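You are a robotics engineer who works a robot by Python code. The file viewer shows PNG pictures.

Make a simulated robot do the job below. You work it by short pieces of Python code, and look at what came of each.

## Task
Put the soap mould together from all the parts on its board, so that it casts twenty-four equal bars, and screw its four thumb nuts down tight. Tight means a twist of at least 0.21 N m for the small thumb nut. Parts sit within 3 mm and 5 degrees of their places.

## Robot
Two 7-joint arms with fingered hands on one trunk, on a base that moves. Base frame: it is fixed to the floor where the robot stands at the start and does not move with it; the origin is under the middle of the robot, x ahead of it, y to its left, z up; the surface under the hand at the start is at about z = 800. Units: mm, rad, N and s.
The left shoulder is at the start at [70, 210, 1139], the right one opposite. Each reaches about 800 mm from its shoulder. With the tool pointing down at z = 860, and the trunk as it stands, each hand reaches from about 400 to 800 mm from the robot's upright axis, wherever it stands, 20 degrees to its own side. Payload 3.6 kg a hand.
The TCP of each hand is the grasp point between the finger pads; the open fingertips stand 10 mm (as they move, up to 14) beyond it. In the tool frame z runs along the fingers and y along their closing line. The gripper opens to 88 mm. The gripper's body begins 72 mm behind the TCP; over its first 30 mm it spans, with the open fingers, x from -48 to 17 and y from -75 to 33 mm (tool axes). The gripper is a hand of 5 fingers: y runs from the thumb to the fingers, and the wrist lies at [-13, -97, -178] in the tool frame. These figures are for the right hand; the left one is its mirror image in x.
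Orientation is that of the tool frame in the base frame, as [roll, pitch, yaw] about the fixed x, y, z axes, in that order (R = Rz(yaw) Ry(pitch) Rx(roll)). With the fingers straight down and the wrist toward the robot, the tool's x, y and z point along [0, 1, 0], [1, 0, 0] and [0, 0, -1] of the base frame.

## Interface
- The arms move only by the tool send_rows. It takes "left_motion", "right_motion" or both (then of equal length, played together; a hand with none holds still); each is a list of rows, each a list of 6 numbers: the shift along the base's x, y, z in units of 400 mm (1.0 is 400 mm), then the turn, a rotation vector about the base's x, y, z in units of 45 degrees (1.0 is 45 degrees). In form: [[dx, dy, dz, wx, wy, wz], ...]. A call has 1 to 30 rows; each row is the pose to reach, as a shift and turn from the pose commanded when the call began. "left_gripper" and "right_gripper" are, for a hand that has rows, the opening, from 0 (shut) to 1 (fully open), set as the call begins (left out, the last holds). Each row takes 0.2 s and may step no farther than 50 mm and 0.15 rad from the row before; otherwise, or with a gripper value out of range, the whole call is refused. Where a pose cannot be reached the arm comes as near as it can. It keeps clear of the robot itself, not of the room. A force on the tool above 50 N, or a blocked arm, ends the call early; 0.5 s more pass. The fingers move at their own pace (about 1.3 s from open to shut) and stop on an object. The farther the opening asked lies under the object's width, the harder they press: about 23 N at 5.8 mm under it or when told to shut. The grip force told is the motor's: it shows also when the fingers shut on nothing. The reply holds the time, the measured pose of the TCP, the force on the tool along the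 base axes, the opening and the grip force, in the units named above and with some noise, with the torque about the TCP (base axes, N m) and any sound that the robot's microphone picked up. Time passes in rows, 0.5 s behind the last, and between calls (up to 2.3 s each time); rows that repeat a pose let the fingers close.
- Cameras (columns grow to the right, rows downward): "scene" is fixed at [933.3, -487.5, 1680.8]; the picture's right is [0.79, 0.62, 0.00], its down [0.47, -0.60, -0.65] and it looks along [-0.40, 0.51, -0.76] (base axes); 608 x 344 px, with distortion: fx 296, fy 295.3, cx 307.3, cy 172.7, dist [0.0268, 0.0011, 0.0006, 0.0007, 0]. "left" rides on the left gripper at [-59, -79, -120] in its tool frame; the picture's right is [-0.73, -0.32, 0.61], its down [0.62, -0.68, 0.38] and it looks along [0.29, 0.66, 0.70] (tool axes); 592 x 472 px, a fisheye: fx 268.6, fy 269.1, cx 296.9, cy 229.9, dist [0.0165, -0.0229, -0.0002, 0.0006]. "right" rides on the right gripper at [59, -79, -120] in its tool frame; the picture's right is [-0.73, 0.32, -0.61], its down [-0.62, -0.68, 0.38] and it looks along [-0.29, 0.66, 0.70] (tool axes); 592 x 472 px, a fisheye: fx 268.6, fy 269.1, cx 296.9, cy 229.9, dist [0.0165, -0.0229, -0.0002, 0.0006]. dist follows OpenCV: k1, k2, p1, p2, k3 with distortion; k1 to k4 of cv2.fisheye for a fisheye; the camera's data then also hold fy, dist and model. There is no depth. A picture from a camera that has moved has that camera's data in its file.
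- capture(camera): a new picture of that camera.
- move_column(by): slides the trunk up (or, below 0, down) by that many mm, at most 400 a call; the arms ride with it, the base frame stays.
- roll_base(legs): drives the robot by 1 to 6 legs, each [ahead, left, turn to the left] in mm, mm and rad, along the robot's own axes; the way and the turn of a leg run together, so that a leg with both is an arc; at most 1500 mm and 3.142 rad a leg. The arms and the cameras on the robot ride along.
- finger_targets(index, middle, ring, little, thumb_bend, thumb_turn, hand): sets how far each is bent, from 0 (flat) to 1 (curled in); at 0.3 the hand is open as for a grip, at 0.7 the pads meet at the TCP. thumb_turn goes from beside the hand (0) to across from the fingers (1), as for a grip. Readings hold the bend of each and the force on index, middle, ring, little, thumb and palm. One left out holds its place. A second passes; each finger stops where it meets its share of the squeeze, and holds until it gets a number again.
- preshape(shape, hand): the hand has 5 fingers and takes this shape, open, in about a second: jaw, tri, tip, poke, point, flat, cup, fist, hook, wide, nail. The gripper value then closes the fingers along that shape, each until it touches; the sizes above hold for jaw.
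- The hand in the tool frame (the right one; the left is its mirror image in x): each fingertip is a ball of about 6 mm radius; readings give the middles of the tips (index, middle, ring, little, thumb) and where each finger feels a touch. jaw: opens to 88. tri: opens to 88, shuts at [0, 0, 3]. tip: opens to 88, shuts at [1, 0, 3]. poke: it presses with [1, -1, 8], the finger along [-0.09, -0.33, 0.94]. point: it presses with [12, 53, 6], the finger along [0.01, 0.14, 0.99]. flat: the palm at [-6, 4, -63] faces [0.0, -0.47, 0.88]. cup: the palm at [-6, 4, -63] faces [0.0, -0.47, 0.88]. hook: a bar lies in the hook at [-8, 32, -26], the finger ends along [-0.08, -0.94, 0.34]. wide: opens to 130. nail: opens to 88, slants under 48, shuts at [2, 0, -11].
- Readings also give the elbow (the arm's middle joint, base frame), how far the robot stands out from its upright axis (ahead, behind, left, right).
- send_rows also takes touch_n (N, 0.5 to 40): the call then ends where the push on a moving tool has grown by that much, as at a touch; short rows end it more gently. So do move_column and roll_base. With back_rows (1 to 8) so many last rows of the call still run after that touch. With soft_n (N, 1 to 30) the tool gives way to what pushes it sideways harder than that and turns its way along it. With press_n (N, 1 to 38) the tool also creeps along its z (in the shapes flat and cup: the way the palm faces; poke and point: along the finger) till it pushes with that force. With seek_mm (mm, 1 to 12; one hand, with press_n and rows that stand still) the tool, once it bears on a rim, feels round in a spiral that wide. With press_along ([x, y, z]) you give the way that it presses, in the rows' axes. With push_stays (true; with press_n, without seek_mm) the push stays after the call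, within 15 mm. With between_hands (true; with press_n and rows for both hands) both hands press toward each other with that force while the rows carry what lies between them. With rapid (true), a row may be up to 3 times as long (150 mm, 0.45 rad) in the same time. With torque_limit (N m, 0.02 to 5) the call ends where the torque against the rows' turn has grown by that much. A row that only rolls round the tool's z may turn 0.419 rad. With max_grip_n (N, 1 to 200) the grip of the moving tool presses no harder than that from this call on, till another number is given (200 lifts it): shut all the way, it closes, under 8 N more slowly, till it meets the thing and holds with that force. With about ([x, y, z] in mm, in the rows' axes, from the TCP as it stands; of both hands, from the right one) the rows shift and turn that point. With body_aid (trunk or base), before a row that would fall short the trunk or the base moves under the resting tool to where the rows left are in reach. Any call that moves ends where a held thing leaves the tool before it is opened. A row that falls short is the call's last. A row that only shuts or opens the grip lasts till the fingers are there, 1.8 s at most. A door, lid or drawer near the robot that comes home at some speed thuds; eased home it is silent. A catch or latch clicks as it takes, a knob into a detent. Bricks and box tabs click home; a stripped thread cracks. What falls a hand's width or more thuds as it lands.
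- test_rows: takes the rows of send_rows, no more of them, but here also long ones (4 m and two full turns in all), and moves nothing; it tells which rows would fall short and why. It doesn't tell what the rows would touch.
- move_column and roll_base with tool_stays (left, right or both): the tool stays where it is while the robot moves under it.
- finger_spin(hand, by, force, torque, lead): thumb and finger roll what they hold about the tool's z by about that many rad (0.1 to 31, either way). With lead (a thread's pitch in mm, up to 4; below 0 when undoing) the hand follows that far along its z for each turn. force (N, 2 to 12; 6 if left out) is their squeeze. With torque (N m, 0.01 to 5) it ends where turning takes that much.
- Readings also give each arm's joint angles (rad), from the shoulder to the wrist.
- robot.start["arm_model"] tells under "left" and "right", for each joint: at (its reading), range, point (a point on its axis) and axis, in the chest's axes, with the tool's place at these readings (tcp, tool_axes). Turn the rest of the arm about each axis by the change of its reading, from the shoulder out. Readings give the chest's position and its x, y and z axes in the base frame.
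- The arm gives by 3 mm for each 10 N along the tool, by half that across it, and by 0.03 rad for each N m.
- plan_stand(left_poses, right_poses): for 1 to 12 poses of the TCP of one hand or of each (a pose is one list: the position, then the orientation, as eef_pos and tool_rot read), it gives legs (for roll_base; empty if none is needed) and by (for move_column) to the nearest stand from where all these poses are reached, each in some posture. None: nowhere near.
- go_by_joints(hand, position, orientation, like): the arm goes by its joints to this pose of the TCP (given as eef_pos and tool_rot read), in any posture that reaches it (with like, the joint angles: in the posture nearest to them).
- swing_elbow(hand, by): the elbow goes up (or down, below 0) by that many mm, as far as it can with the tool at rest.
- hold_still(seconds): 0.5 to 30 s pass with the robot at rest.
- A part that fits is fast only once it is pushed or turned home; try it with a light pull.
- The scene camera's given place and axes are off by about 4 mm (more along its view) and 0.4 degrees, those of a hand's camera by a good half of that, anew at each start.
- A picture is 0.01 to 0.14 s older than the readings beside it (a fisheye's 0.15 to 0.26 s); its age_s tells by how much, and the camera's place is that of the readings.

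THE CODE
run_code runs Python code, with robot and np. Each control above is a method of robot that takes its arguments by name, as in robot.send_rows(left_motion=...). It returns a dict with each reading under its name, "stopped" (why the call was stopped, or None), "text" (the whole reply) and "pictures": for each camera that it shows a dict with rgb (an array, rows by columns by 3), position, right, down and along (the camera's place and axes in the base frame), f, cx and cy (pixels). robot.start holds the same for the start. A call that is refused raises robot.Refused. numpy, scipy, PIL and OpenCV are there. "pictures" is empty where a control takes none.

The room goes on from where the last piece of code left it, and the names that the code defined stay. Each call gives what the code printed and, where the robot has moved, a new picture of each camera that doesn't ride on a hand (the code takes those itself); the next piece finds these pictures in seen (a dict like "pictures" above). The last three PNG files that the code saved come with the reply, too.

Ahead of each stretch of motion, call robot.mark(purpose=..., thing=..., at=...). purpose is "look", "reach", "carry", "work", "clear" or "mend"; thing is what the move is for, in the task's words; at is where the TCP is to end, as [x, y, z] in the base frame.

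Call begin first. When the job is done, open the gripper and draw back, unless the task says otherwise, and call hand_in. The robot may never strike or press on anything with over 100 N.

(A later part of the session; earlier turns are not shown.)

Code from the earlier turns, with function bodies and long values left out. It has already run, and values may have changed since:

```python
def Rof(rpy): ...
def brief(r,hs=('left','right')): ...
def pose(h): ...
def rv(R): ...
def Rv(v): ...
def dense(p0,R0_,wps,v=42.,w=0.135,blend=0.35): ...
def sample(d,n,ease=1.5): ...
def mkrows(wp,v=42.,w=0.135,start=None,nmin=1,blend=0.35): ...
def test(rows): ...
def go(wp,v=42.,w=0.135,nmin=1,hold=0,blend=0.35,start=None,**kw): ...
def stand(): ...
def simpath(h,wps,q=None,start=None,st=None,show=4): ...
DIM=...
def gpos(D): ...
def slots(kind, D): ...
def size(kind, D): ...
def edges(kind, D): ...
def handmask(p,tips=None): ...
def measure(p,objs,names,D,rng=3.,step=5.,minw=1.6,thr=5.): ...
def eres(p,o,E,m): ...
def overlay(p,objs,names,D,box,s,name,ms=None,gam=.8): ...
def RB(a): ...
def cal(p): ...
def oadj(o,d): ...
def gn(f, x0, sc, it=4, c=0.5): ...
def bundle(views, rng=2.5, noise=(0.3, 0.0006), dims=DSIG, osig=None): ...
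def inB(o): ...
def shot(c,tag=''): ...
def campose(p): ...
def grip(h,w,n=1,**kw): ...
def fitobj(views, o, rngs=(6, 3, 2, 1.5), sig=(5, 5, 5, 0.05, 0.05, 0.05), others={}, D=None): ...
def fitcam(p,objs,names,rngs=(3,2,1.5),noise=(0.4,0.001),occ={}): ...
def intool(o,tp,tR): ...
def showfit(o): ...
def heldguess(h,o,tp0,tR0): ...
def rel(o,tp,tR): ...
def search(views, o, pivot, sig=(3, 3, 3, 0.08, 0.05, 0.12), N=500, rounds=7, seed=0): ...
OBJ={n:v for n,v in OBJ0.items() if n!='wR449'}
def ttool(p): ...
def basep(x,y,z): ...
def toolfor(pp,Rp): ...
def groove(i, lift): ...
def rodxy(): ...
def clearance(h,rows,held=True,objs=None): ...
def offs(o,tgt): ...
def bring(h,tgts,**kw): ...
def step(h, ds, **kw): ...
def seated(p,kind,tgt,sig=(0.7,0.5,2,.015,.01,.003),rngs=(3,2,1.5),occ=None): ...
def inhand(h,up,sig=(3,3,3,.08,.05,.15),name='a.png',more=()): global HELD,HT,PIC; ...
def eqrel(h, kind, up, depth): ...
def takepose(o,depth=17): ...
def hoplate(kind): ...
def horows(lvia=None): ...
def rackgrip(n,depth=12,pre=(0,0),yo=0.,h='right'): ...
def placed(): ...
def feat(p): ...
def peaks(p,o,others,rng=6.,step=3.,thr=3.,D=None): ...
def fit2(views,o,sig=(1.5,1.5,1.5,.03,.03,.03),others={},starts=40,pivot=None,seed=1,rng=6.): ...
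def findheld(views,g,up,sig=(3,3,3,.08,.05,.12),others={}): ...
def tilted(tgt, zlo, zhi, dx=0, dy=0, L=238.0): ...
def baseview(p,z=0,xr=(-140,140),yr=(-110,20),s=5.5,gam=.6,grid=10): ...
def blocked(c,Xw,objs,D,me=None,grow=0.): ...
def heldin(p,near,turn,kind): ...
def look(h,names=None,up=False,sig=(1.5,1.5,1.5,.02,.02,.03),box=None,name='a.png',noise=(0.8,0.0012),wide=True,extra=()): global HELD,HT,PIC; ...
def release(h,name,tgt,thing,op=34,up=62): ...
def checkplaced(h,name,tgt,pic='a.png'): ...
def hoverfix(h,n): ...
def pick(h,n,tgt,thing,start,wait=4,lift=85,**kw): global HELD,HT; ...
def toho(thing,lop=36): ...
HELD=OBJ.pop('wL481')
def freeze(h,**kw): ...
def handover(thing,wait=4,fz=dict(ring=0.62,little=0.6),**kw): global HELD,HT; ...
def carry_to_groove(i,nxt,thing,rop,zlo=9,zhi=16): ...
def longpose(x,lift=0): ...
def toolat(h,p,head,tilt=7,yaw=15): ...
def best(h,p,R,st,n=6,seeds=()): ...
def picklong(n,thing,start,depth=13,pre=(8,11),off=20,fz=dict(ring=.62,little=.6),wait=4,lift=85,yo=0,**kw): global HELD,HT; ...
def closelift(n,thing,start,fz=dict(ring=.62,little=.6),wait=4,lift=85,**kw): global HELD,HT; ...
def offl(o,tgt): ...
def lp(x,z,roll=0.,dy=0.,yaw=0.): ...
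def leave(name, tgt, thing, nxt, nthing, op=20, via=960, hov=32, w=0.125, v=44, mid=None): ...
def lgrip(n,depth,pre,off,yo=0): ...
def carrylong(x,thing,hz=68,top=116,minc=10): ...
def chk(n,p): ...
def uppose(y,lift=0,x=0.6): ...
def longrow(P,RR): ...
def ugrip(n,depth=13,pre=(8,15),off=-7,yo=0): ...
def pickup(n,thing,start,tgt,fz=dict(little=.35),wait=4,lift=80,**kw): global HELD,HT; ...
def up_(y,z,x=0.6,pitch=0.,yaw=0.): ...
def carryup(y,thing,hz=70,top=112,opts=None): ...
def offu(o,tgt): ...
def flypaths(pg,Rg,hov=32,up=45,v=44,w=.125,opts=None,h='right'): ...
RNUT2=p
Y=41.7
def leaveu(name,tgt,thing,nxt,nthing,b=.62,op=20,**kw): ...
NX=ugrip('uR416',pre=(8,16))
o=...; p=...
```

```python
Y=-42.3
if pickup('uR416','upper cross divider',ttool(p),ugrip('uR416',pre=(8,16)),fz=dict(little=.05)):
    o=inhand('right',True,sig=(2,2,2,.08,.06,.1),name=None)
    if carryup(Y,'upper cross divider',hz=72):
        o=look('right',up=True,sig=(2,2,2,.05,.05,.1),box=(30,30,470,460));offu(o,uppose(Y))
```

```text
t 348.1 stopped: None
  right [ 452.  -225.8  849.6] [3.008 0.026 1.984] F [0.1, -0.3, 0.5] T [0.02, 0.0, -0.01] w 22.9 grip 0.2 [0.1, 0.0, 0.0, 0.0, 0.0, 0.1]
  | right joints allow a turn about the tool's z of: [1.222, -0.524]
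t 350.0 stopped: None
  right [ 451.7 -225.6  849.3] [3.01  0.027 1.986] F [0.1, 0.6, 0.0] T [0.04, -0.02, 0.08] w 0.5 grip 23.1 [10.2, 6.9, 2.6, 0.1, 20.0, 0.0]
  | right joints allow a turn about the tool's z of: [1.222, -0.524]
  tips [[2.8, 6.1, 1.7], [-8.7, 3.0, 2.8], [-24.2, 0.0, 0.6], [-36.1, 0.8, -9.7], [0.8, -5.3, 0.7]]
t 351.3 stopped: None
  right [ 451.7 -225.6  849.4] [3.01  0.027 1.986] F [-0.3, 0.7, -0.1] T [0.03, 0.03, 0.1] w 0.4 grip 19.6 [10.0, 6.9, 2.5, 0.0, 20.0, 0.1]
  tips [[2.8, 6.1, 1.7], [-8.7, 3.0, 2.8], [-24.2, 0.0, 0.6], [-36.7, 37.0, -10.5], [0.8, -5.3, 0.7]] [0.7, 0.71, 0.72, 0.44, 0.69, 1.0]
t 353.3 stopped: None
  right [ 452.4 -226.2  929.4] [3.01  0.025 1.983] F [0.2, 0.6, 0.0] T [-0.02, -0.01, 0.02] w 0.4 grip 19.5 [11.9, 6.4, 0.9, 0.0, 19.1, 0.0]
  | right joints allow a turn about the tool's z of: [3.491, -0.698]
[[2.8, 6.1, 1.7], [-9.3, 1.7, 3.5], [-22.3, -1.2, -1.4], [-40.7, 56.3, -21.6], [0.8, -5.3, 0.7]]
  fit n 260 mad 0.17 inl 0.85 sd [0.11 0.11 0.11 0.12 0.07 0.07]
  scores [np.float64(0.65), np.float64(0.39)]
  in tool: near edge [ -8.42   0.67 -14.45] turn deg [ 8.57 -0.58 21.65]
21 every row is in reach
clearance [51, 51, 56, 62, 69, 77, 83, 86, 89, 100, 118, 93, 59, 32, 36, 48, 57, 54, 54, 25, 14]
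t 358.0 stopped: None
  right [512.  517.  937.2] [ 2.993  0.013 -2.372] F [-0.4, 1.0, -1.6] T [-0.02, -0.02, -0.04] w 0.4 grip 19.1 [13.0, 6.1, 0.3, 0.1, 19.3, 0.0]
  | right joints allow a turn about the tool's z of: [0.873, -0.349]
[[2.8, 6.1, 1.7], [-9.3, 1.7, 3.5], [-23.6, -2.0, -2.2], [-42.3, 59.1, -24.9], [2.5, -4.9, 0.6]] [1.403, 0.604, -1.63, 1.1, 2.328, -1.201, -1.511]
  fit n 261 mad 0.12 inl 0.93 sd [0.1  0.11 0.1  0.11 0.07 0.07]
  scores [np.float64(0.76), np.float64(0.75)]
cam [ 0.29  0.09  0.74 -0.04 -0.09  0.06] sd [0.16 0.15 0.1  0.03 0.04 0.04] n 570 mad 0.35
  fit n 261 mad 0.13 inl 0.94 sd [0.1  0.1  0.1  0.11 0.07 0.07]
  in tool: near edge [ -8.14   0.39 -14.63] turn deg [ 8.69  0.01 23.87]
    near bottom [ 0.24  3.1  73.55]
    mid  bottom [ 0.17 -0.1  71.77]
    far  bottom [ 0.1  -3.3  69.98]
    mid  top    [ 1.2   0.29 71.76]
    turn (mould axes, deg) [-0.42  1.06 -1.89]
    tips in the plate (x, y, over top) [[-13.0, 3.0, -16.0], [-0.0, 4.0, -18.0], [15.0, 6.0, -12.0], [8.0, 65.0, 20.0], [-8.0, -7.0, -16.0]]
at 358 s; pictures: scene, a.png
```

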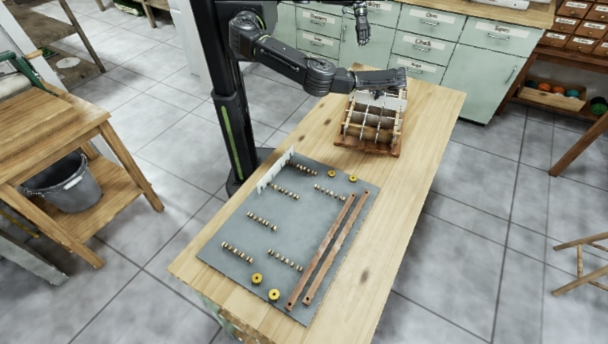

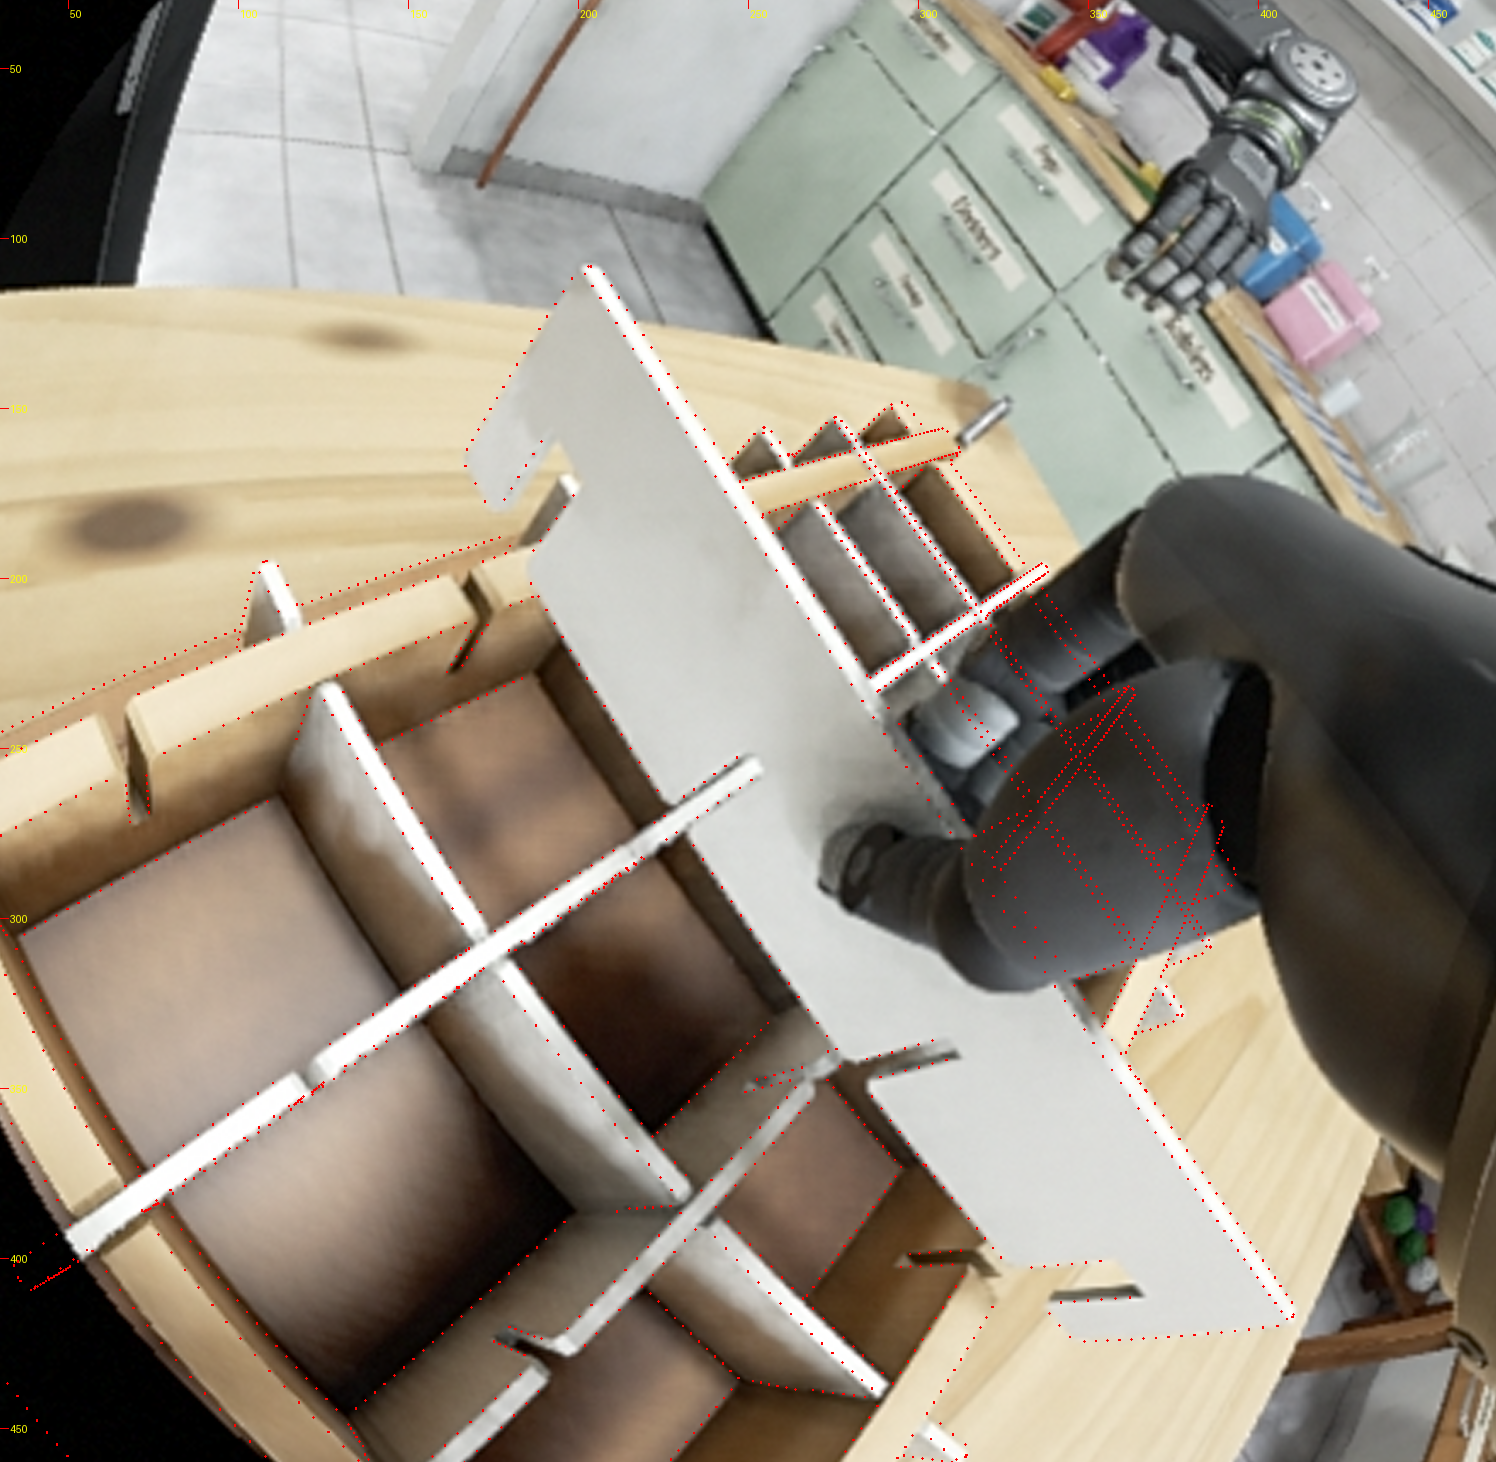

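```python
robot.mark(purpose='carry',thing='upper cross divider',at=list(toolfor(*uppose(Y))[0]))
r=bring('right',[up_(Y,61,.8),up_(Y,37,.8)],v=4,w=.016,touch_n=4,hold=1)
o=look('right',up=True,sig=(1.5,1.5,1.5,.03,.03,.05),box=(30,30,470,460));offu(o,uppose(Y))
```

```text
t 361.4 stopped: None
  right [510.4 517.6 902. ] [ 2.99   0.034 -2.34 ] F [-0.1, 0.6, -0.9] T [0.01, 0.0, -0.01] w 0.4 grip 19.3 [13.1, 6.0, 0.4, 0.1, 19.4, 0.0]
  | right joints allow a turn about the tool's z of: [0.873, -0.349]
  fit n 224 mad 0.12 inl 0.96 sd [0.11 0.11 0.1  0.12 0.07 0.07]
  scores [np.float64(0.81), np.float64(0.81)]
cam [-0.69  0.71  1.32 -0.09  0.    0.01] sd [0.13 0.11 0.1  0.03 0.04 0.03] n 525 mad 0.28
  fit n 229 mad 0.13 inl 0.96 sd [0.11 0.1  0.1  0.12 0.07 0.07]
  in tool: near edge [ -8.4    0.45 -14.48] turn deg [ 8.7  -0.16 23.98]
    near bottom [-0.08  2.71 34.83]
    mid  bottom [-0.08  2.31 35.32]
    far  bottom [-0.08  1.92 35.81]
    mid  top    [-0.36  2.12 35.32]
    turn (mould axes, deg) [ 0.2  -0.29 -0.23]
    tips in the plate (x, y, over top) [[-13.0, 3.0, -15.0], [-0.0, 4.0, -18.0], [14.0, 6.0, -12.0], [8.0, 67.0, 21.0], [-9.0, -6.0, -17.0]]
at 361 s; pictures: scene, a.png
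```

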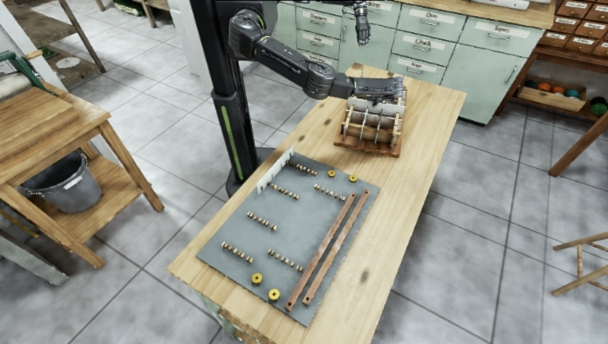

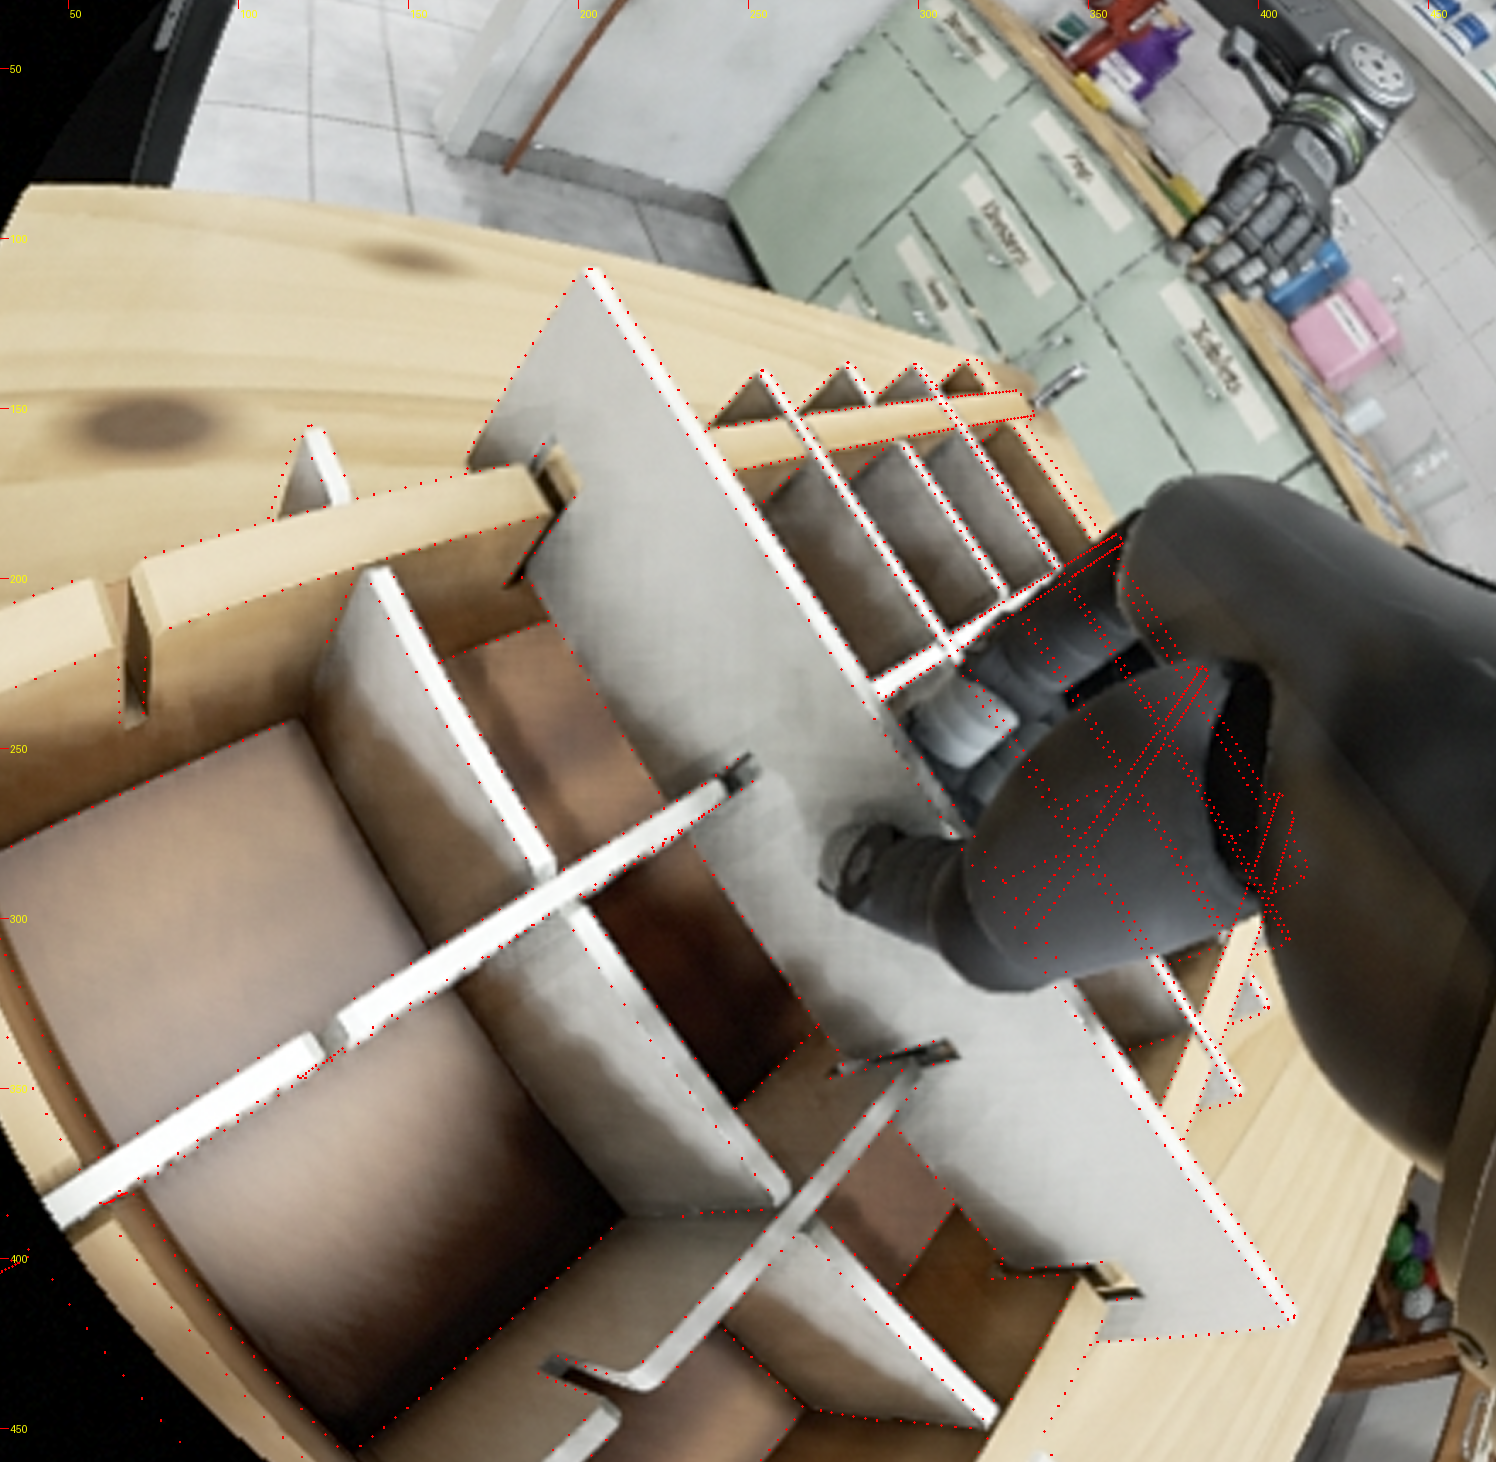

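```python
r=bring('right',[up_(Y-.2,34,.8),up_(Y-.1,27,.8),up_(Y,-.8,.8)],v=3.0,w=.012,hold=1,touch_n=5,blend=.1)
o=look('right',up=True,sig=(1.5,1.5,1.5,.03,.03,.04),box=(30,30,470,460));offu(o,uppose(Y))
```

```text
t 363.3 stopped: stopped in row 7 (right hand): the force on the tool changed by as much as was asked; the commanded pose now lies on the row's line, as far along as the tool got
  right [513.2 514.1 894. ] [ 2.992  0.024 -2.332] F [-0.1, 0.4, -0.2] T [-0.02, -0.04, 0.0] w 0.4 grip 19.7 [13.2, 6.5, 0.3, 0.1, 19.5, 0.1]
  | right joints allow a turn about the tool's z of: [0.873, -0.349]
  | stopped in row 7 (right hand): the force on the tool changed by as much as was asked; the commanded pose now lies on the row's line, as far along as the tool got
  fit n 212 mad 0.12 inl 0.97 sd [0.14 0.11 0.1  0.12 0.07 0.08]
  scores [np.float64(0.82), np.float64(0.82)]
cam [-0.9   0.11  1.09  0.02 -0.05 -0.09] sd [0.12 0.1  0.1  0.03 0.03 0.03] n 533 mad 0.24
  fit n 212 mad 0.13 inl 0.96 sd [0.13 0.11 0.1  0.12 0.07 0.08]
  in tool: near edge [ -7.67   1.11 -14.74] turn deg [ 9.58 -1.61 25.75]
    near bottom [ 0.33  1.94 24.97]
    mid  bottom [ 0.28 -0.76 26.99]
    far  bottom [ 0.22 -3.46 29.01]
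    mid  top    [-0.86 -0.24 26.98]
    turn (mould axes, deg) [-0.52 -1.19 -1.6 ]
    tips in the plate (x, y, over top) [[-13.0, 2.0, -15.0], [0.0, 4.0, -18.0], [15.0, 6.0, -13.0], [7.0, 66.0, 23.0], [-9.0, -6.0, -17.0]]
at 363 s; pictures: scene, a.png
```

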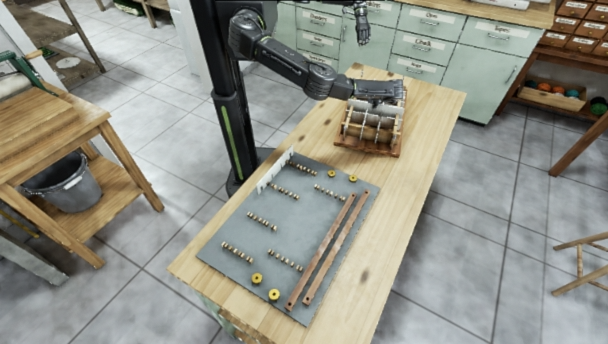

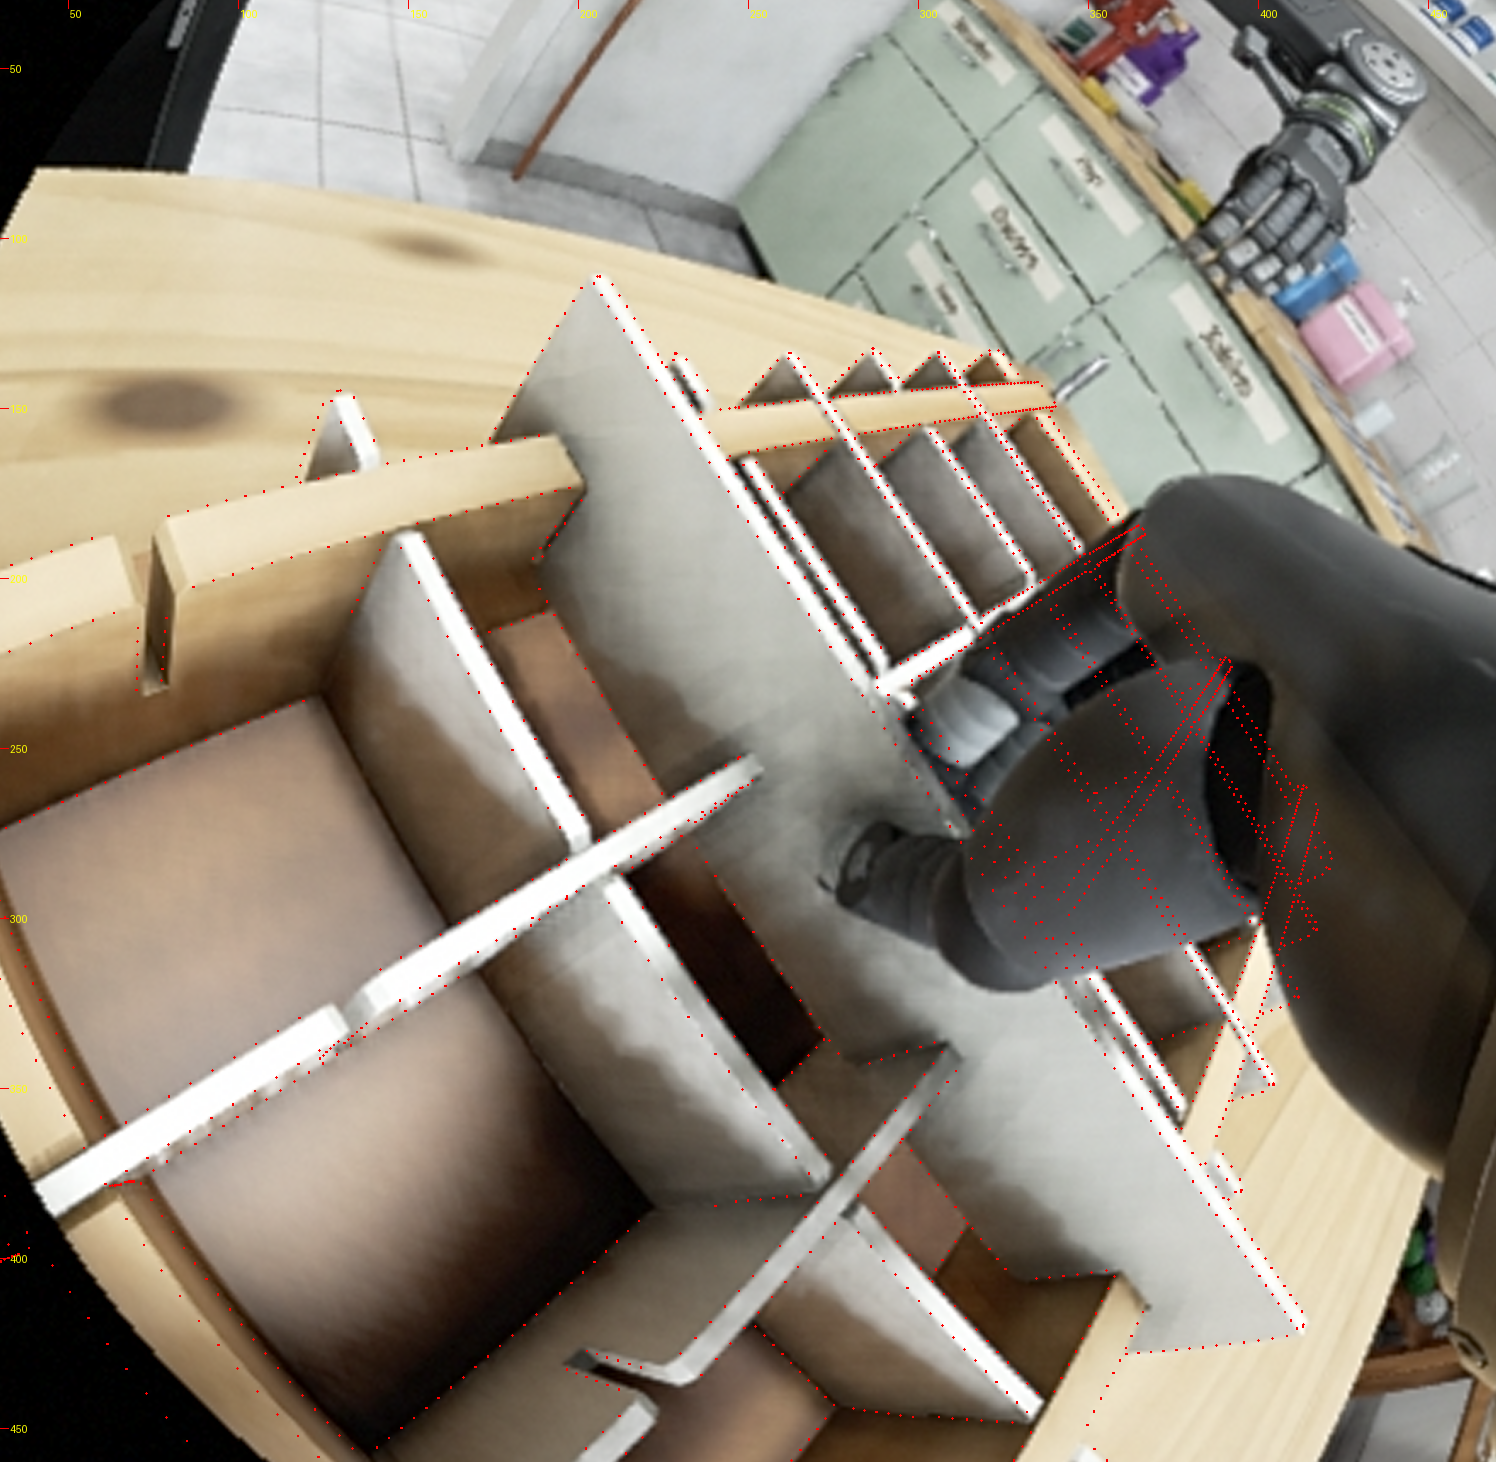

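```python
robot.mark(purpose='mend',thing='upper cross divider',at=list(toolfor(*uppose(Y))[0]))
pp=HELD['p']+[0,0,4]
r=bring('right',[(pp,HELD['R']),up_(Y+.2,31,.8)],v=2.5,w=.012,hold=2,blend=.1);print(r['right_fingertips'])
o=look('right',up=True,sig=(1.5,1.5,1.5,.03,.03,.04),box=(130,80,450,460));offu(o,uppose(Y))
```

```text
t 365.2 stopped: None
  right [512.7 514.4 896.1] [ 2.975  0.017 -2.308] F [-0.1, -0.4, -0.9] T [-0.02, 0.0, -0.01] w 0.4 grip 19.2 [13.2, 6.0, 0.2, 0.0, 19.4, 0.0]
  | right joints allow a turn about the tool's z of: [1.047, -0.175]
[[2.8, 6.1, 1.7], [-9.3, 1.7, 3.5], [-23.6, -2.0, -2.2], [-43.6, 62.3, -28.4], [3.0, -3.4, 1.8]]
  fit n 222 mad 0.17 inl 0.86 sd [0.13 0.11 0.1  0.12 0.07 0.08]
  scores [np.float64(0.72), np.float64(0.72)]
cam [-1.27  0.03  0.93 -0.1  -0.01  0.01] sd [0.12 0.11 0.09 0.03 0.03 0.03] n 543 mad 0.27
  fit n 218 mad 0.17 inl 0.86 sd [0.13 0.11 0.1  0.12 0.07 0.07]
  in tool: near edge [ -7.7    0.81 -14.66] turn deg [ 9.48 -1.49 26.96]
    near bottom [-0.05  1.31 31.25]
    mid  bottom [-0.08 -1.08 31.37]
    far  bottom [-0.11 -3.47 31.48]
    mid  top    [-0.15 -1.22 31.36]
    turn (mould axes, deg) [ 0.15 -0.07 -1.41]
    tips in the plate (x, y, over top) [[-13.0, 2.0, -15.0], [-0.0, 4.0, -18.0], [15.0, 7.0, -13.0], [5.0, 68.0, 24.0], [-9.0, -6.0, -17.0]]
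at 365 s; pictures: scene, a.png
```

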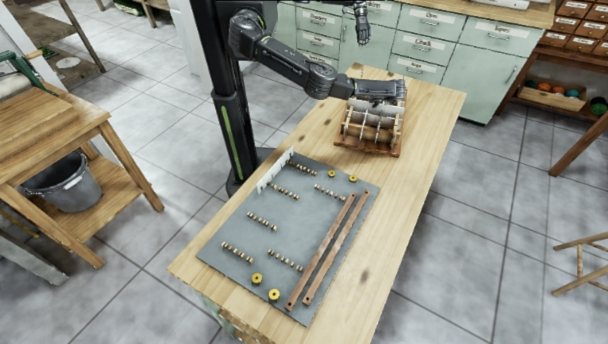

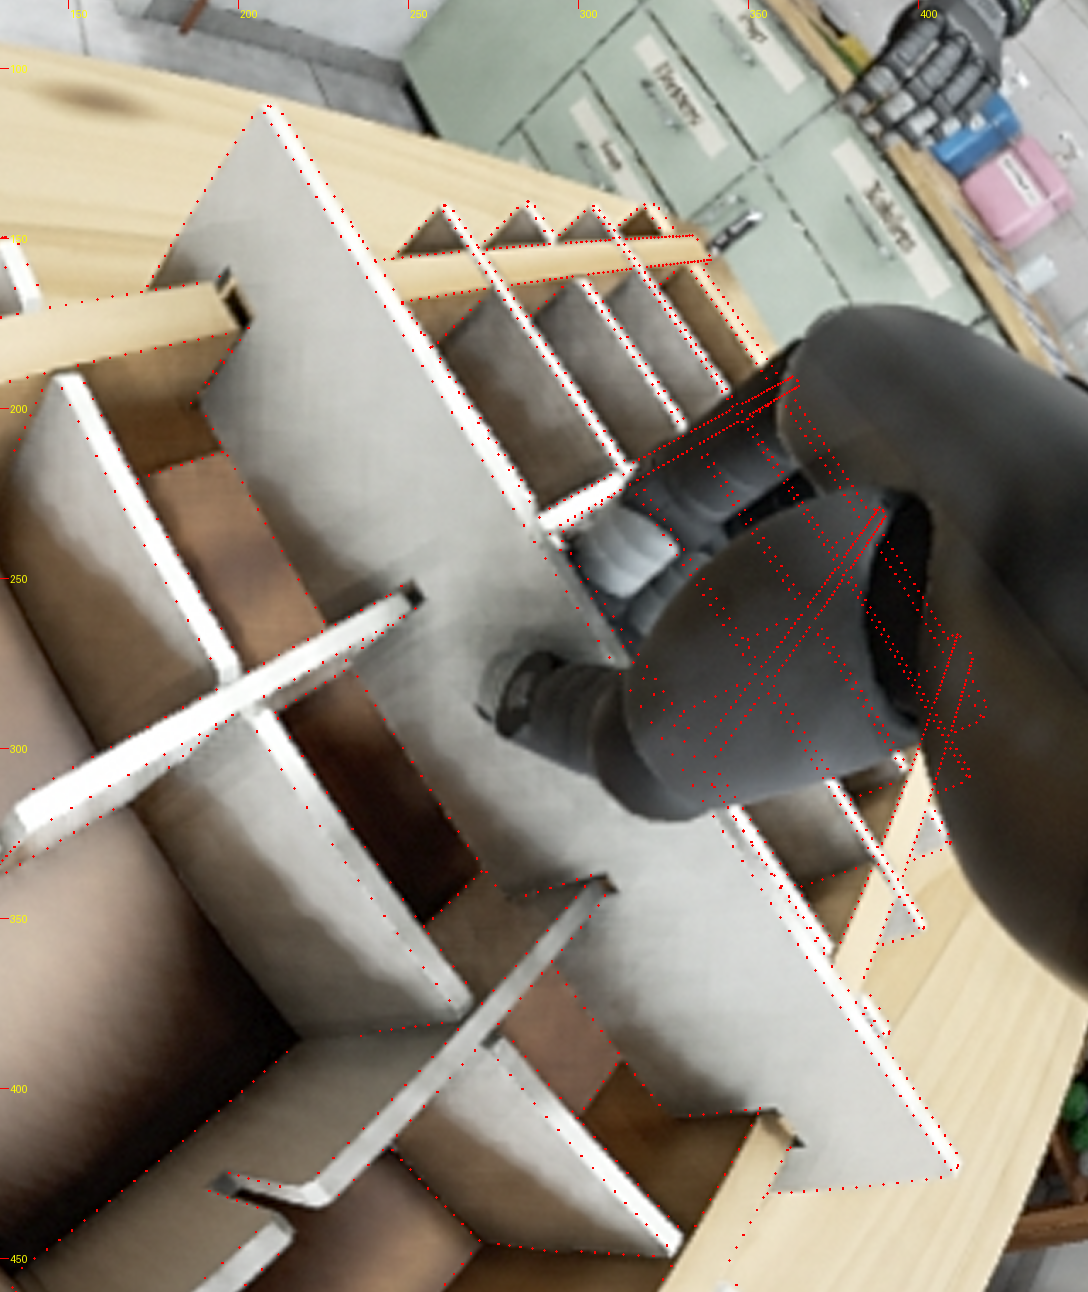

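```python
robot.mark(purpose='carry',thing='upper cross divider',at=list(toolfor(*uppose(Y))[0]))
r=bring('right',[up_(Y+.3,31,1.0,yaw=.45),up_(Y+.3,24,1.0,yaw=.45),up_(Y+.2,-.8,1.0,yaw=.45)],v=2.8,w=.011,hold=1,touch_n=5,blend=.1);print(r['right_fingertips'])
o=look('right',up=True,sig=(1.5,1.5,1.5,.03,.03,.04),box=(30,30,470,460));offu(o,uppose(Y))
```

```text
t 367.4 stopped: stopped in row 9 (right hand): the force on the tool changed by as much as was asked; the commanded pose now lies on the row's line, as far along as the tool got
  right [512.1 517.  890.9] [ 2.982  0.012 -2.276] F [-0.4, 0.9, -0.4] T [0.04, -0.05, 0.0] w 0.4 grip 19.2 [13.7, 6.4, 0.3, 0.0, 18.9, 0.1]
  | right joints allow a turn about the tool's z of: [1.047, -0.175]
  | stopped in row 9 (right hand): the force on the tool changed by as much as was asked; the commanded pose now lies on the row's line, as far along as the tool got
[[2.8, 6.1, 1.7], [-9.3, 1.7, 3.5], [-23.6, -2.0, -2.2], [-43.6, 62.3, -28.4], [3.0, -3.4, 1.8]]
  fit n 209 mad 0.14 inl 0.96 sd [0.19 0.12 0.11 0.12 0.09 0.11]
  scores [np.float64(0.77), np.float64(0.77)]
cam [-0.86  1.73  0.57 -0.02 -0.08  0.03] sd [0.11 0.1  0.08 0.03 0.03 0.03] n 547 mad 0.31
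  fit n 202 mad 0.13 inl 0.94 sd [0.25 0.13 0.11 0.12 0.11 0.13]
  in tool: near edge [ -8.33   0.39 -14.74] turn deg [ 8.94  0.22 27.23]
    near bottom [ 0.29 -0.07 26.44]
    mid  bottom [ 0.25  0.26 23.69]
    far  bottom [ 0.21  0.59 20.94]
    mid  top    [ 1.82  0.53 23.67]
    turn (mould axes, deg) [-0.28  1.63  0.2 ]
    tips in the plate (x, y, over top) [[-13.0, 2.0, -16.0], [-0.0, 4.0, -18.0], [14.0, 7.0, -12.0], [4.0, 68.0, 24.0], [-9.0, -6.0, -17.0]]
at 367 s; pictures: scene, a.png
```

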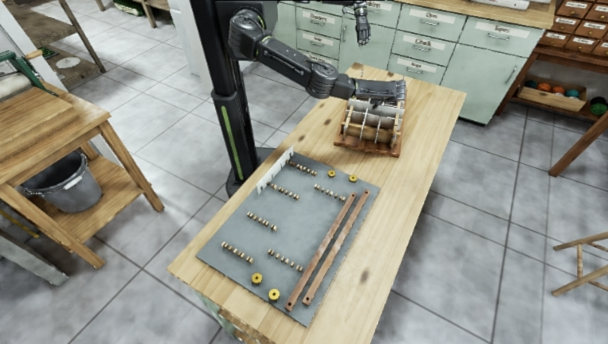

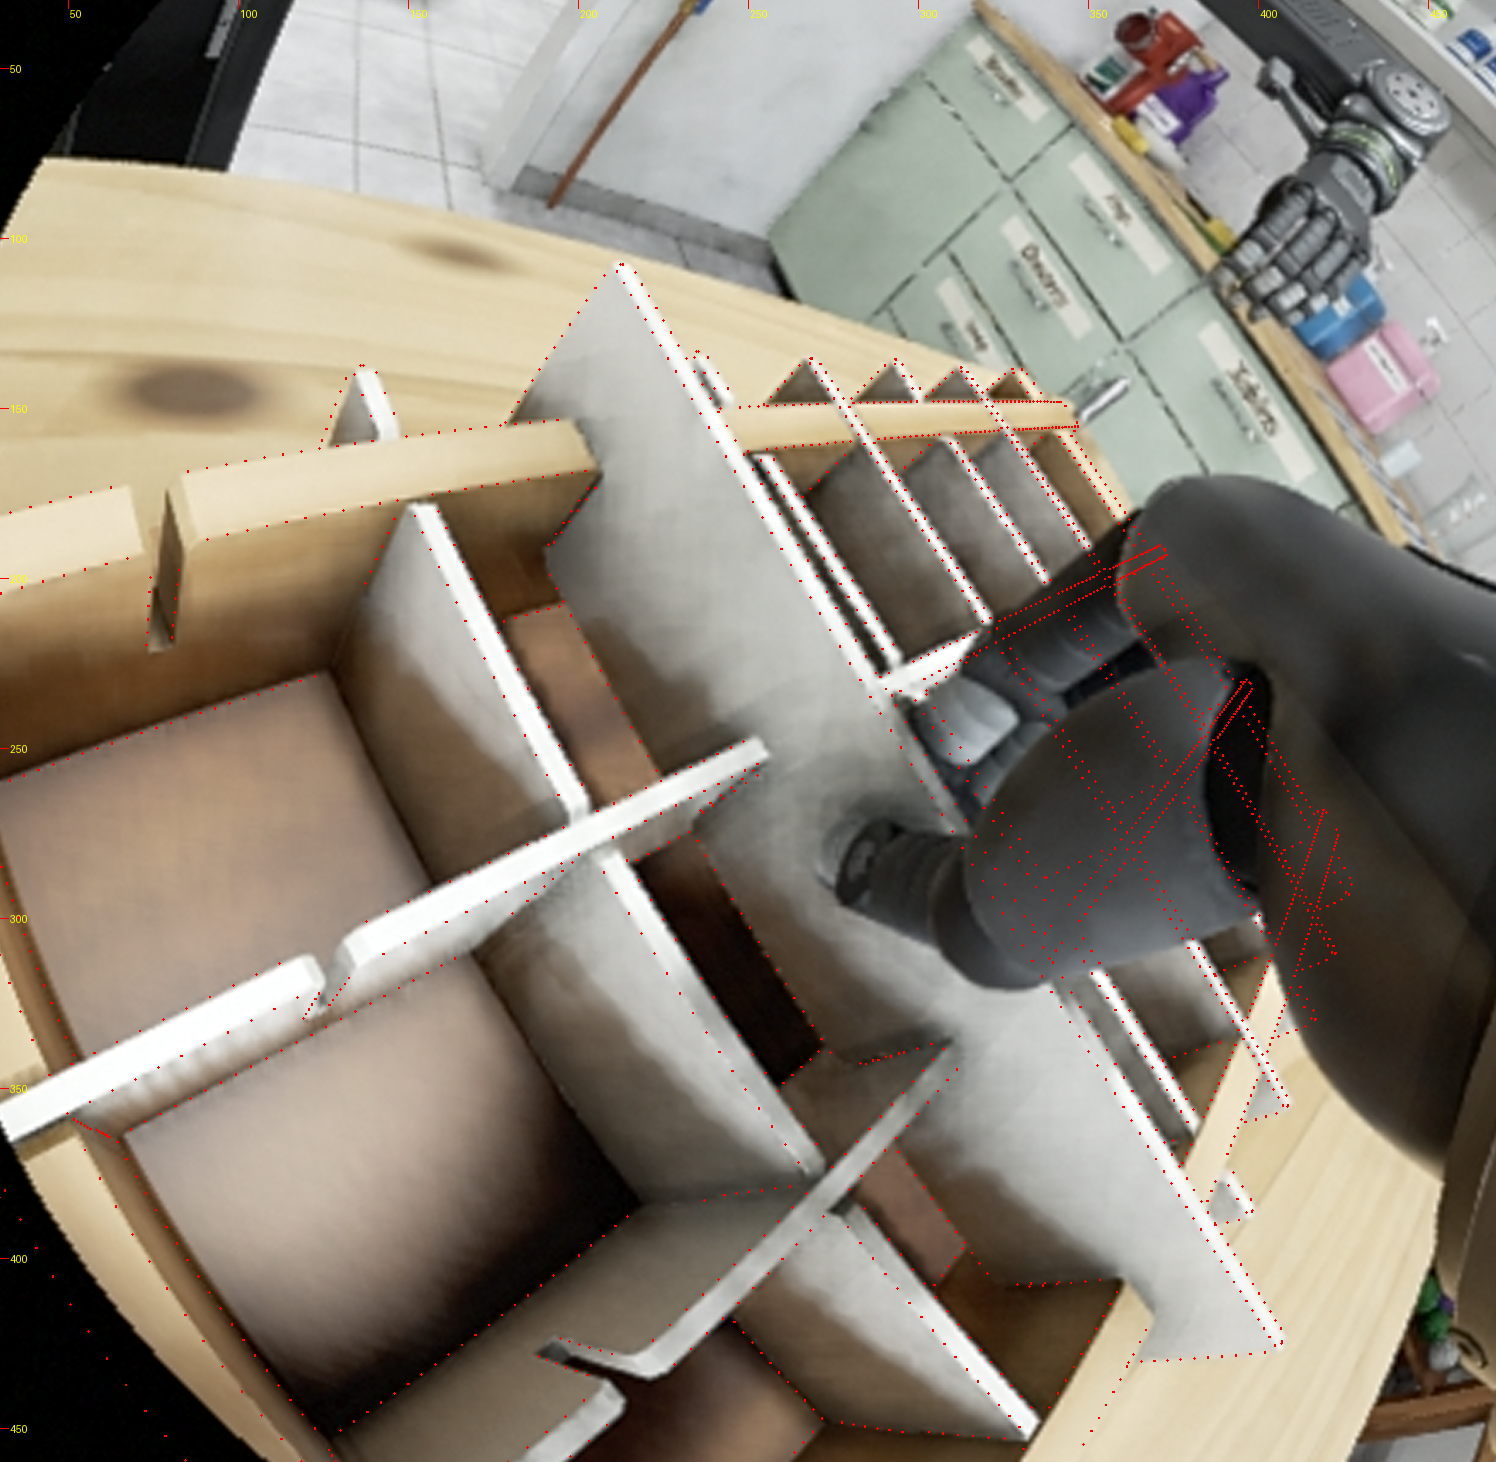

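```python
r=bring('right',[up_(Y+1.1,25.5,.9,pitch=.5,yaw=-.35),up_(Y+1.1,19,.9,pitch=0,yaw=-.35),up_(Y+.9,-.8,.9,yaw=-.2)],v=2.5,w=.009,hold=1,touch_n=5,blend=.1);print(r['right_fingertips'])
o=look('right',up=True,sig=(1.5,1.5,1.5,.03,.03,.04),box=(30,30,470,460));offu(o,uppose(Y))
```

```text
t 370.8 stopped: None
  right [510.4 515.8 865.7] [ 2.989  0.038 -2.285] F [0.1, 1.6, 0.1] T [0.01, -0.01, 0.02] w 0.4 grip 20.6 [13.9, 7.0, 0.3, 0.0, 19.5, 0.0]
  | right joints allow a turn about the tool's z of: [1.047, -0.175]
[[2.8, 6.1, 1.7], [-9.3, 1.7, 3.5], [-23.6, -2.0, -2.2], [-43.6, 62.3, -28.4], [4.2, -3.1, 0.6]]
  fit n 131 mad 0.09 inl 0.98 sd [0.33 0.15 0.18 0.6  0.15 0.19]
  scores [np.float64(0.76), np.float64(0.87)]
cam [-0.41  0.76  0.63 -0.02 -0.03 -0.15] sd [0.09 0.08 0.1  0.03 0.03 0.03] n 511 mad 0.28
  fit n 124 mad 0.08 inl 0.98 sd [0.3  0.15 0.16 0.51 0.14 0.18]
  in tool: near edge [ -7.32   1.54 -14.48] turn deg [10.11 -0.32 27.23]
    near bottom [-0.48  1.23 -0.4 ]
    mid  bottom [-0.49  0.68  0.64]
    far  bottom [-0.5   0.12  1.69]
    mid  top    [-1.08  1.51  0.64]
    turn (mould axes, deg) [-0.86 -0.62 -0.33]
    tips in the plate (x, y, over top) [[-12.0, 2.0, -16.0], [1.0, 4.0, -18.0], [16.0, 6.0, -12.0], [5.0, 67.0, 25.0], [-9.0, -7.0, -16.0]]
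at 371 s; pictures: scene, a.png
```

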